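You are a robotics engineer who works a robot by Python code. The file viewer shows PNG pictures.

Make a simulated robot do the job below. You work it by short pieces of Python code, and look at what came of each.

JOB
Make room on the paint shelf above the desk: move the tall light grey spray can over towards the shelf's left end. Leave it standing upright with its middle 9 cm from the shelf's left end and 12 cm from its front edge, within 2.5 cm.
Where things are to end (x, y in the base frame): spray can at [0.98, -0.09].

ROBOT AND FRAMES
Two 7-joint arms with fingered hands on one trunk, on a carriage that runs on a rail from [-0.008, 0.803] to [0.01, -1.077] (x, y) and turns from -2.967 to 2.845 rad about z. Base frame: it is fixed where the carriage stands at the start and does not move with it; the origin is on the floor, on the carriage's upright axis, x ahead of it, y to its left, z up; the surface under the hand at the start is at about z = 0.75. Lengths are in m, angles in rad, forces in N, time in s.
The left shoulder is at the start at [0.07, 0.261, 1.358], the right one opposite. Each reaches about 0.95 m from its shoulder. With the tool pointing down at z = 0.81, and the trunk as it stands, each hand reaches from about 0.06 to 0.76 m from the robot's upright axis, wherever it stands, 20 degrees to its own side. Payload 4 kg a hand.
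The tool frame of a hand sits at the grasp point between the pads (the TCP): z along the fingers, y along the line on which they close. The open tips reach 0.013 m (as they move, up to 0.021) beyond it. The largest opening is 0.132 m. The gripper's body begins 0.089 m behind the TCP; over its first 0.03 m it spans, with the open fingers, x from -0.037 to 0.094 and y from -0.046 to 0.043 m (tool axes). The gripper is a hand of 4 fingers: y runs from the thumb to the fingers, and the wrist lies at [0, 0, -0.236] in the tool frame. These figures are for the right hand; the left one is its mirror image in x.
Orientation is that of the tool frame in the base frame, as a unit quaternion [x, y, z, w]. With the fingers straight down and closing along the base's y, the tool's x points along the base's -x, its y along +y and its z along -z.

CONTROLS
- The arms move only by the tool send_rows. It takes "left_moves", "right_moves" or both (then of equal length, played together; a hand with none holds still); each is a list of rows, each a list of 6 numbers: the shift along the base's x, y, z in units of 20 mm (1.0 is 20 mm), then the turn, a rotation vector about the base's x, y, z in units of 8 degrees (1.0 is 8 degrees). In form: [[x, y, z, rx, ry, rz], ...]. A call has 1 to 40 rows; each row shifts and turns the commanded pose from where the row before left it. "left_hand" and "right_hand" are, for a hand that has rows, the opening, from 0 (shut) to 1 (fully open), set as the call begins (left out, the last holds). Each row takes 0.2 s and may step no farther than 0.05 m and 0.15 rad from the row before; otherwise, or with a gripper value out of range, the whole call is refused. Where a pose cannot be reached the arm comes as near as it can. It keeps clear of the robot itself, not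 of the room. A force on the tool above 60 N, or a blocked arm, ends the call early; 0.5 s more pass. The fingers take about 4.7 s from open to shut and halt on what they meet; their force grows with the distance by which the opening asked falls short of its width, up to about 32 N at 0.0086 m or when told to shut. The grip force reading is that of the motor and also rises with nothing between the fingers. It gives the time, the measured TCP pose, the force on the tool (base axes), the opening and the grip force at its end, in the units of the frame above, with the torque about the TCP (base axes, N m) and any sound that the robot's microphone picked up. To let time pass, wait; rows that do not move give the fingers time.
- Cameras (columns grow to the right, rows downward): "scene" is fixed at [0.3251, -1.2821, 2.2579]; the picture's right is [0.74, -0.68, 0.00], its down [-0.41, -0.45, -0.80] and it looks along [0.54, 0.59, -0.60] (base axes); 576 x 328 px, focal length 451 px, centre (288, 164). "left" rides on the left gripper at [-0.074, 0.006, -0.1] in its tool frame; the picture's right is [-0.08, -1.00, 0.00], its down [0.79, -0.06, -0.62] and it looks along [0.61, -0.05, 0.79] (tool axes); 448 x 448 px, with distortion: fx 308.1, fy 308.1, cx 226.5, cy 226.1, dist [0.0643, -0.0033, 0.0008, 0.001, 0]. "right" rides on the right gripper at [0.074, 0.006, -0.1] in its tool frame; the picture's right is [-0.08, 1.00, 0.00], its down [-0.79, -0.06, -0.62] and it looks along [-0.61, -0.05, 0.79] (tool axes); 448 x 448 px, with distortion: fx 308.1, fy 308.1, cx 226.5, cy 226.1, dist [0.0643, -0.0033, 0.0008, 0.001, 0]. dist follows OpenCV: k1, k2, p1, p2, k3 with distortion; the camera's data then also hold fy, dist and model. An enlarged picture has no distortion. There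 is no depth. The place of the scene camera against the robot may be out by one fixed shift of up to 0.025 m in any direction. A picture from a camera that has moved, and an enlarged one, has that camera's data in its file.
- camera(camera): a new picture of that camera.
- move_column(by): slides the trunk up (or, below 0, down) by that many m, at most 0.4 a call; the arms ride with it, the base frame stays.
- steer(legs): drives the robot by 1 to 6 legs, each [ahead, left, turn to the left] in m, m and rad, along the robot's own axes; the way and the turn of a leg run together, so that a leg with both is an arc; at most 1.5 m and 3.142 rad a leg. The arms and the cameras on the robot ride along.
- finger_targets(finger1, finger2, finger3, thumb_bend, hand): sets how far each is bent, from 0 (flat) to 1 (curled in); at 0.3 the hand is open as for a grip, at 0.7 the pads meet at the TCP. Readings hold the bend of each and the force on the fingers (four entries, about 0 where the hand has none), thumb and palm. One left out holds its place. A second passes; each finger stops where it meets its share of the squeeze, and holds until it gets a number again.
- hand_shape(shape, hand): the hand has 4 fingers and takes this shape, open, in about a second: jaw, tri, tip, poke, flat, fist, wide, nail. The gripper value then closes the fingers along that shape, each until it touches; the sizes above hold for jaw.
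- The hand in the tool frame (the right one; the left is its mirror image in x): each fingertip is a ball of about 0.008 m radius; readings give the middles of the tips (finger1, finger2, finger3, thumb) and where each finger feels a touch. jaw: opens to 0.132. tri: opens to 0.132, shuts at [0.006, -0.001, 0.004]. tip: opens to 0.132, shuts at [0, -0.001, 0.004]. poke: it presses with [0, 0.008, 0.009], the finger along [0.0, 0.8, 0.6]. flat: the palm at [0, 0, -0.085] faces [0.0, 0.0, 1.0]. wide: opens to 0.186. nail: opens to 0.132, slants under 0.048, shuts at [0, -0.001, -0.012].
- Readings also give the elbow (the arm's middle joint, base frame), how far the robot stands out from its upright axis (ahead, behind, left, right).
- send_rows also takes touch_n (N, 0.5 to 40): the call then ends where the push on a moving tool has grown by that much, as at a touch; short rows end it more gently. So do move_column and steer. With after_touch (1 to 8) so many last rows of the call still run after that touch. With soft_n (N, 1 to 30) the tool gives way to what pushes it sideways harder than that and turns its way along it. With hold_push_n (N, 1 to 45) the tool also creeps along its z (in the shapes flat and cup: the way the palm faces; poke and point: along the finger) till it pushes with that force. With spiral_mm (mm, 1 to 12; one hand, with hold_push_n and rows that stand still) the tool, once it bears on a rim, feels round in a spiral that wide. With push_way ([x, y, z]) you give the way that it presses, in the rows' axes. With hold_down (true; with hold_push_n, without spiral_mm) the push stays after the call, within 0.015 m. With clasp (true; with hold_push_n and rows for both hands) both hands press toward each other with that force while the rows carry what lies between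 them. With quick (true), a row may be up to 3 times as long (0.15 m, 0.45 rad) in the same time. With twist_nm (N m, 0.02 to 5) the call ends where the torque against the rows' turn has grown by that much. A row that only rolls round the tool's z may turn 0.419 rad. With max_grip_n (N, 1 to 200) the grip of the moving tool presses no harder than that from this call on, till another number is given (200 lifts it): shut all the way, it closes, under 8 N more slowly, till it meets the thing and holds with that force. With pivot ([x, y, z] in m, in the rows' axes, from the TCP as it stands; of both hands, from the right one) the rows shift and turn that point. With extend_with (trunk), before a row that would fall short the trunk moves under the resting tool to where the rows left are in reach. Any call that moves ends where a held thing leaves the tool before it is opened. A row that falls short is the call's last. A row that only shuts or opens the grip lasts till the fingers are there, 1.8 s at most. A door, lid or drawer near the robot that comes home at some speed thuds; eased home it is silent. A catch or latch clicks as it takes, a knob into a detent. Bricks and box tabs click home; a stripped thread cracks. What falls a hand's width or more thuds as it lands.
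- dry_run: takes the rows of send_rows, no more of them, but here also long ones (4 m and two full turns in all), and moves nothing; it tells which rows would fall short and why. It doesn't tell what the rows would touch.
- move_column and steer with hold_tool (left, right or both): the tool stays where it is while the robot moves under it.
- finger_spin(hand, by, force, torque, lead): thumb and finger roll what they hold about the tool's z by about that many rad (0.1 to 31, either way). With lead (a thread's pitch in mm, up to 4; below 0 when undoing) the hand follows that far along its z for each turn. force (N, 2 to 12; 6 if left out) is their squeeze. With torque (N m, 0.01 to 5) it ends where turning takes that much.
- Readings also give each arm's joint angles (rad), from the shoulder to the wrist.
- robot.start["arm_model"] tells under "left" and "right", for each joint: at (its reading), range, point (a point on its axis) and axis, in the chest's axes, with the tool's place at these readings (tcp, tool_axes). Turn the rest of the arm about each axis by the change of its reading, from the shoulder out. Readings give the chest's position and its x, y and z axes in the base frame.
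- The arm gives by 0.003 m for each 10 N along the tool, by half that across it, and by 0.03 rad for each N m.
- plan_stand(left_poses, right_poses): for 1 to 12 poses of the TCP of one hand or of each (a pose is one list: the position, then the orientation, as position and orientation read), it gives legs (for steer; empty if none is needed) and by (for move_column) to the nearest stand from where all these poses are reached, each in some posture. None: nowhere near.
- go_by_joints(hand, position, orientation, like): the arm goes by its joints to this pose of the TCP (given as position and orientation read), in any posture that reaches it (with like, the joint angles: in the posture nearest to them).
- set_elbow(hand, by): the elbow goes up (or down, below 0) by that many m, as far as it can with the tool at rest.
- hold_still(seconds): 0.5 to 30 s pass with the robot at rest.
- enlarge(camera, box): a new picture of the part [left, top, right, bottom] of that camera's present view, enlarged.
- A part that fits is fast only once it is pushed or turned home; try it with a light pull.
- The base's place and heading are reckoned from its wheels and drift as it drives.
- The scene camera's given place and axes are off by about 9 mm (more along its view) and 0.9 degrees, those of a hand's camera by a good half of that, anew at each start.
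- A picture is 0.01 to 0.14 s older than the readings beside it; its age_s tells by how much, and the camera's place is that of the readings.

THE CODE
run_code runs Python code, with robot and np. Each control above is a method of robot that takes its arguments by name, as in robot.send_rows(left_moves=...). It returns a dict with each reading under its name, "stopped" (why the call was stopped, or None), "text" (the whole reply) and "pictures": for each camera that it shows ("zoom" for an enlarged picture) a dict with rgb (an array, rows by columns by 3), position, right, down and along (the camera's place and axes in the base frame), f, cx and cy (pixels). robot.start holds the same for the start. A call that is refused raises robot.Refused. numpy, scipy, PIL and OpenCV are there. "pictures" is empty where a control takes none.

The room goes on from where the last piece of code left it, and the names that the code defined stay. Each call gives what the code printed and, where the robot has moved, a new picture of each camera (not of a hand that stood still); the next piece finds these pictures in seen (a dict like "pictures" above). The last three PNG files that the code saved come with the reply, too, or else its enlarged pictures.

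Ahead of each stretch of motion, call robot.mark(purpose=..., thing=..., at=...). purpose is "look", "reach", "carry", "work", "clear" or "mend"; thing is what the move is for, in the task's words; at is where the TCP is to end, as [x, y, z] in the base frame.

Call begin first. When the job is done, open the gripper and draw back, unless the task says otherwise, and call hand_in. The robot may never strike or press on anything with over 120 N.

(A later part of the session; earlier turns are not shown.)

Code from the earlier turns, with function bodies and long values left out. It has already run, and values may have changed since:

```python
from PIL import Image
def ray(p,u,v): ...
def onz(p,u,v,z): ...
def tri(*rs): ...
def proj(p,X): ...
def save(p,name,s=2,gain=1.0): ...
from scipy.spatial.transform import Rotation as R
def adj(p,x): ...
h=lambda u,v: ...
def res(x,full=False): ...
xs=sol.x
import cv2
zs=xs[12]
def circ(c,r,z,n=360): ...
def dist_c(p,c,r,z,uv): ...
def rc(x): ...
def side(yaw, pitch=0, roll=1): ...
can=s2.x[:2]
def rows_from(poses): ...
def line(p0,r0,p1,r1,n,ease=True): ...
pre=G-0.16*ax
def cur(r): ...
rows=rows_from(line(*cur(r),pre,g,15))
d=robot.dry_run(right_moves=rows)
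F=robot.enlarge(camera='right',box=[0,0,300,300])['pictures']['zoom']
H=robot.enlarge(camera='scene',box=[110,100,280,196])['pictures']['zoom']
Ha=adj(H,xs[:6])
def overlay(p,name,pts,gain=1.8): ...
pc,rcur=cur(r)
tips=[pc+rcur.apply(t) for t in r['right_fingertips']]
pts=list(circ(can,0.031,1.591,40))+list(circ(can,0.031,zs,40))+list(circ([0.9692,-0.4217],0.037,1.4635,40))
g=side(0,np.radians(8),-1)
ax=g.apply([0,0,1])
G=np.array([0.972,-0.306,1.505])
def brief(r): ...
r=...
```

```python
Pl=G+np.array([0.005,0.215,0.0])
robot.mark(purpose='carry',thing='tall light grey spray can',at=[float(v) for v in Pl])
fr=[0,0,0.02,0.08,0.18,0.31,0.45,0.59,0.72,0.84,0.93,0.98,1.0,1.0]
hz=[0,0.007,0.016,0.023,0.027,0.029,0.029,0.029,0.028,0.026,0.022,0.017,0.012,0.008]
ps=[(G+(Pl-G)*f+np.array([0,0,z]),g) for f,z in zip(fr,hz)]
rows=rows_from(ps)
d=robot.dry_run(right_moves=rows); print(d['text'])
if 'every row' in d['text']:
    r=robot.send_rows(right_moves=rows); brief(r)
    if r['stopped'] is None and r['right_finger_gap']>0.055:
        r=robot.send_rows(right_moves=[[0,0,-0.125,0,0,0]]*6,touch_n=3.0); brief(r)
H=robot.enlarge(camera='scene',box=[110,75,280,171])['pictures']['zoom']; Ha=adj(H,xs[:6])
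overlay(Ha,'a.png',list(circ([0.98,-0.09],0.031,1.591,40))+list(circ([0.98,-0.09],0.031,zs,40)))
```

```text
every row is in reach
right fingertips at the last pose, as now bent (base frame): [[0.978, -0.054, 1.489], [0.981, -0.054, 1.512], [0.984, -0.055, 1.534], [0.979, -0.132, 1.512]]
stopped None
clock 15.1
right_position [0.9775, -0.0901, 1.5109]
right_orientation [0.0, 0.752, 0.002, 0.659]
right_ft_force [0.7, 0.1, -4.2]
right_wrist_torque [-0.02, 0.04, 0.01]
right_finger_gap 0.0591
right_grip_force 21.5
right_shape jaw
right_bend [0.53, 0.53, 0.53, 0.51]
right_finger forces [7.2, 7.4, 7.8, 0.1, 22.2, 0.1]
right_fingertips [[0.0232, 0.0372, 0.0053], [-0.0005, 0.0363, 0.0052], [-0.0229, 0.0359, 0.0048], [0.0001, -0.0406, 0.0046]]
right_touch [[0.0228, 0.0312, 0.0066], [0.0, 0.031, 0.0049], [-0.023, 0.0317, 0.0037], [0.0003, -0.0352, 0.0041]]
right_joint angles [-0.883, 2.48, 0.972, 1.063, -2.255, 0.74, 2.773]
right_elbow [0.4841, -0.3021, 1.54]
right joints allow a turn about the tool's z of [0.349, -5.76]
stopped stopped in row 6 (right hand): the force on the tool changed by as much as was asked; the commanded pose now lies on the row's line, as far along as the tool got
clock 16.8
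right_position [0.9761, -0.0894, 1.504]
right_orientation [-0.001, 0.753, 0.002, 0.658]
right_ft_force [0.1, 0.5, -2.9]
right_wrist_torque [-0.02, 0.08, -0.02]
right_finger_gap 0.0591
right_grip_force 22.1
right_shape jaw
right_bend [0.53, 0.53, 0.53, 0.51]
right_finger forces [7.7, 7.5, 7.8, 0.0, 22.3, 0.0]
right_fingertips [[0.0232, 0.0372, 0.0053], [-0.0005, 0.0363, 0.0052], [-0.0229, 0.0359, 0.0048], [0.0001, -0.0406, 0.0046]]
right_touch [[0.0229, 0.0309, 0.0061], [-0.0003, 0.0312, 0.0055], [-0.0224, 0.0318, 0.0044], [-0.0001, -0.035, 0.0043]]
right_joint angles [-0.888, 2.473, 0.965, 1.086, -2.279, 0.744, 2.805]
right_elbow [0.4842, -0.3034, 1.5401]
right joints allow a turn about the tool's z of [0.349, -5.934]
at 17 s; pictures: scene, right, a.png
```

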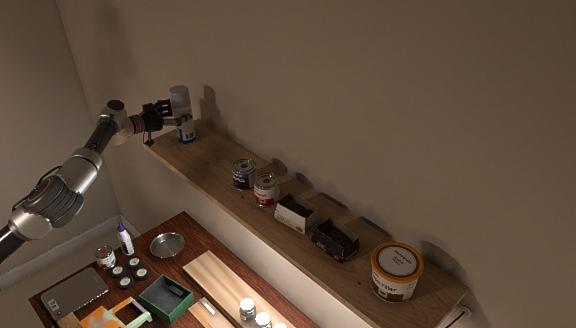

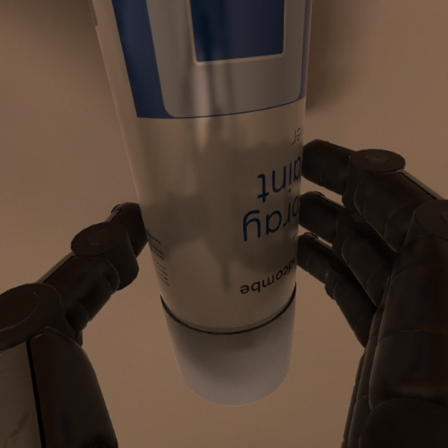

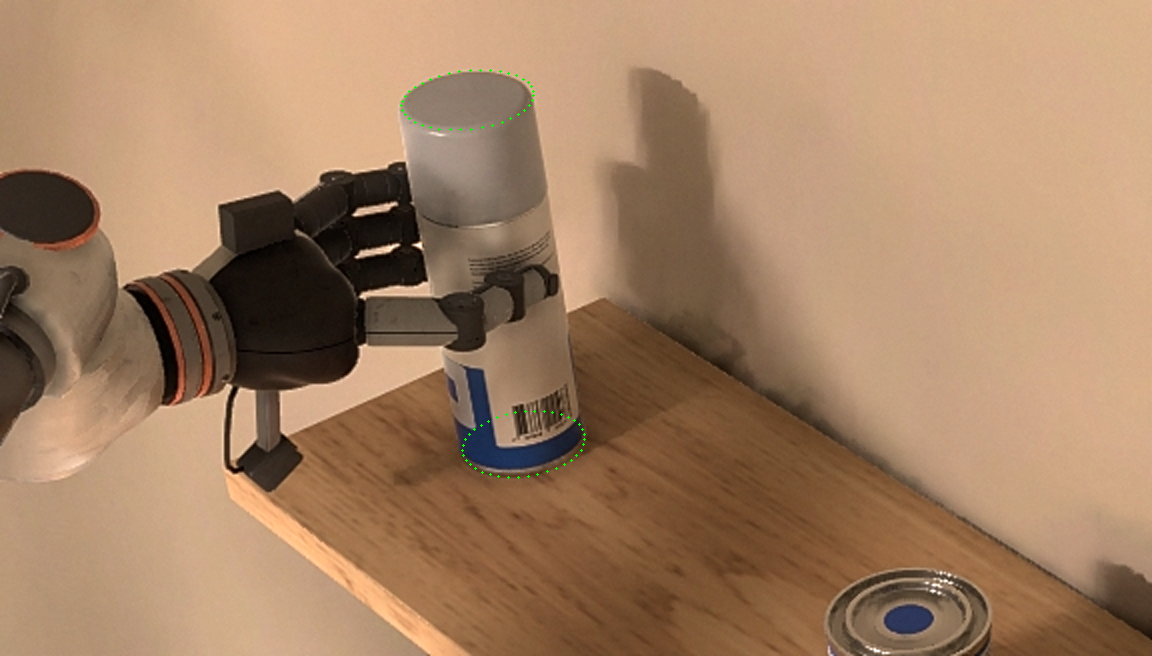

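```python
pc,rc_=cur(r); back=pc-0.19*ax
robot.mark(purpose='clear',thing='tall light grey spray can',at=[float(v) for v in back])
rows=rows_from(line(pc,g,back,g,8))
d=robot.dry_run(right_moves=rows); print(d['text'])
r=robot.send_rows(right_moves=[[0]*6],right_hand=0.8); brief(r)
if 'every row' in d['text'] and r['right_finger_gap']>0.09 and max(r['right_finger forces'])<1:
    r=robot.send_rows(right_moves=rows); print(r['text'])
H=robot.enlarge(camera='scene',box=[110,75,280,171])['pictures']['zoom']; Ha=adj(H,xs[:6])
overlay(Ha,'a.png',list(circ([0.98,-0.09],0.031,1.591,40))+list(circ([0.98,-0.09],0.031,zs,40)))
```

```text
every row is in reach
right fingertips at the last pose, as now bent (base frame): [[0.79, -0.054, 1.507], [0.793, -0.055, 1.529], [0.796, -0.055, 1.552], [0.792, -0.132, 1.53]]
stopped None
clock 19.2
right_position [0.9769, -0.0901, 1.5036]
right_orientation [-0.001, 0.752, 0.003, 0.659]
right_ft_force [0.0, 0.5, 1.3]
right_mean force [0.15, 0.35, -0.5]
right_wrist_torque [-0.03, 0.02, 0.02]
right_finger_gap 0.1048
right_grip_force 0.0
right_shape jaw
right_bend [0.38, 0.38, 0.38, 0.39]
right_finger forces [0.1, 0.0, 0.0, 0.0, 0.0, 0.0]
right_fingertips [[0.0229, 0.0593, 0.0053], [-0.0002, 0.0612, 0.006], [-0.0229, 0.0608, 0.0062], [-0.0002, -0.0623, 0.0036]]
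right_joint angles [-0.89, 2.475, 0.965, 1.082, -2.281, 0.742, 2.806]
right_elbow [0.4842, -0.3034, 1.5401]
right joints allow a turn about the tool's z of [0.349, -5.934]
clock: 21.3
left_position: [0.3948, 0.2781, 1.6255]
left_orientation: [-0.206, 0.978, -0.001, 0.001]
left_ft_force: [-0.3, 0.7, 0.3]
left_wrist_torque: [0.01, 0.03, 0.01]
left_finger_gap: 0.1318
left_grip_force: 0.1
left_shape: jaw
left_bend: [0.3, 0.3, 0.3, 0.3]
left_finger forces: [0.0, 0.0, 0.1, 0.0, 0.1, 0.0]
left_fingertips: [[-0.023, 0.074, 0.0057], [0.0002, 0.0743, 0.0046], [0.0229, 0.0743, 0.0057], [-0.0004, -0.0763, 0.0037]]
left_joint angles: [2.758, 0.052, -2.559, 0.819, -0.276, 2.005, -1.155]
left_elbow: [0.1074, 0.3346, 1.6943]
right_position: [0.7881, -0.0898, 1.5296]
right_orientation: [-0.001, 0.752, 0.003, 0.66]
right_ft_force: [0.1, -0.3, 0.0]
right_wrist_torque: [0.0, 0.04, 0.01]
right_finger_gap: 0.1048
right_grip_force: 0.1
right_shape: jaw
right_bend: [0.38, 0.38, 0.38, 0.39]
right_finger forces: [0.0, 0.0, 0.1, 0.1, 0.0, 0.1]
right_fingertips: [[0.0229, 0.0593, 0.0053], [-0.0002, 0.0612, 0.006], [-0.0229, 0.0608, 0.0062], [-0.0002, -0.0623, 0.0036]]
right_joint angles: [-0.585, 2.255, 1.014, 1.806, -2.339, 1.222, 2.958]
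right_elbow: [0.4184, -0.3989, 1.5642]
right joints allow a turn about the tool's z of: [0.175, -6.283]
trunk travel left (down, up): [-0.836, 0.104]
robot x, y, heading: [-0.0014, -0.0024, 0.417]
stands out: [0.729, 0.62, 0.979, 1.231]
chest position: [-0.0012, -0.0003, 1.3591]
chest axes: [[0.9151, 0.4032, 0.0002], [-0.4032, 0.9151, -0.0001], [-0.0002, 0.0, 1.0]]
at 21 s; pictures: scene, right, a.png
```

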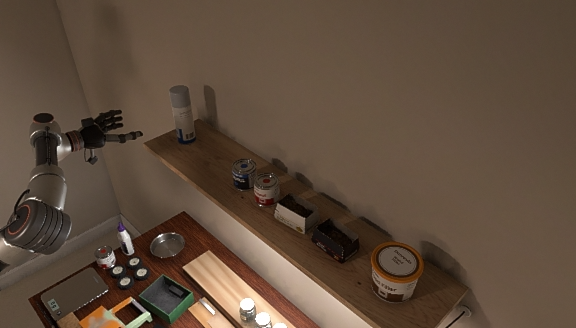

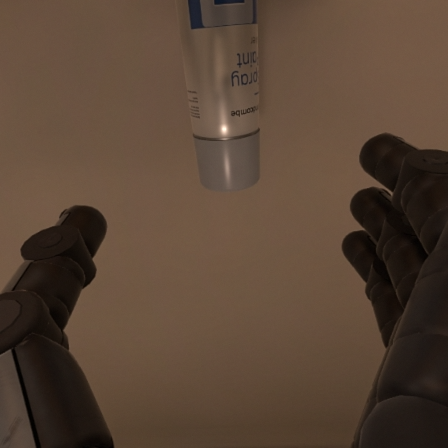

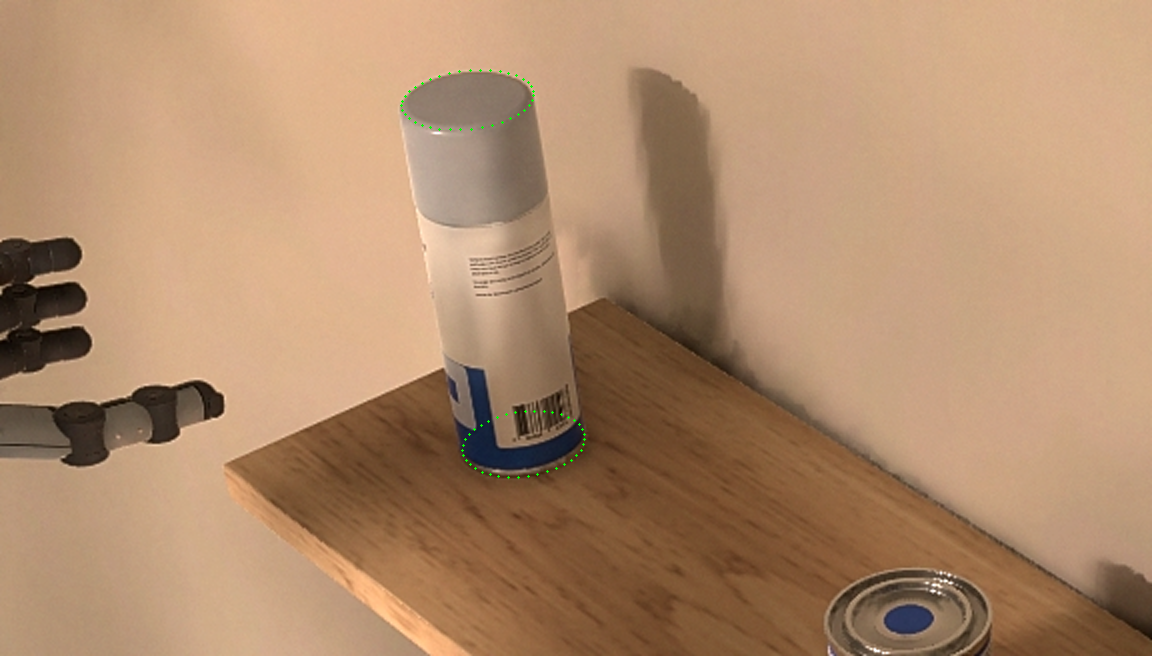

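```python
c=onz(Ha,*h(467,101),1.591); FL=onz(Ha,*h(224,465),zs); BL=onz(Ha,*h(603,298),zs); F2=onz(Ha,*h(464,656),zs)
dl=lambda a,b:abs(np.cross(np.r_[(b-a)[:2],0],np.r_[(c-a)[:2],0])[2])/np.linalg.norm((b-a)[:2])
print(c,'from left end',dl(FL,BL),'from front edge',dl(FL,F2))
```

```text
[ 0.9787 -0.0916  1.591 ] from left end 0.09279339975166641 from front edge 0.12042580329056693
at 21 s; pictures: none, as the robot has not moved
```

Request:
hand_in()

```text
Handed in.
```

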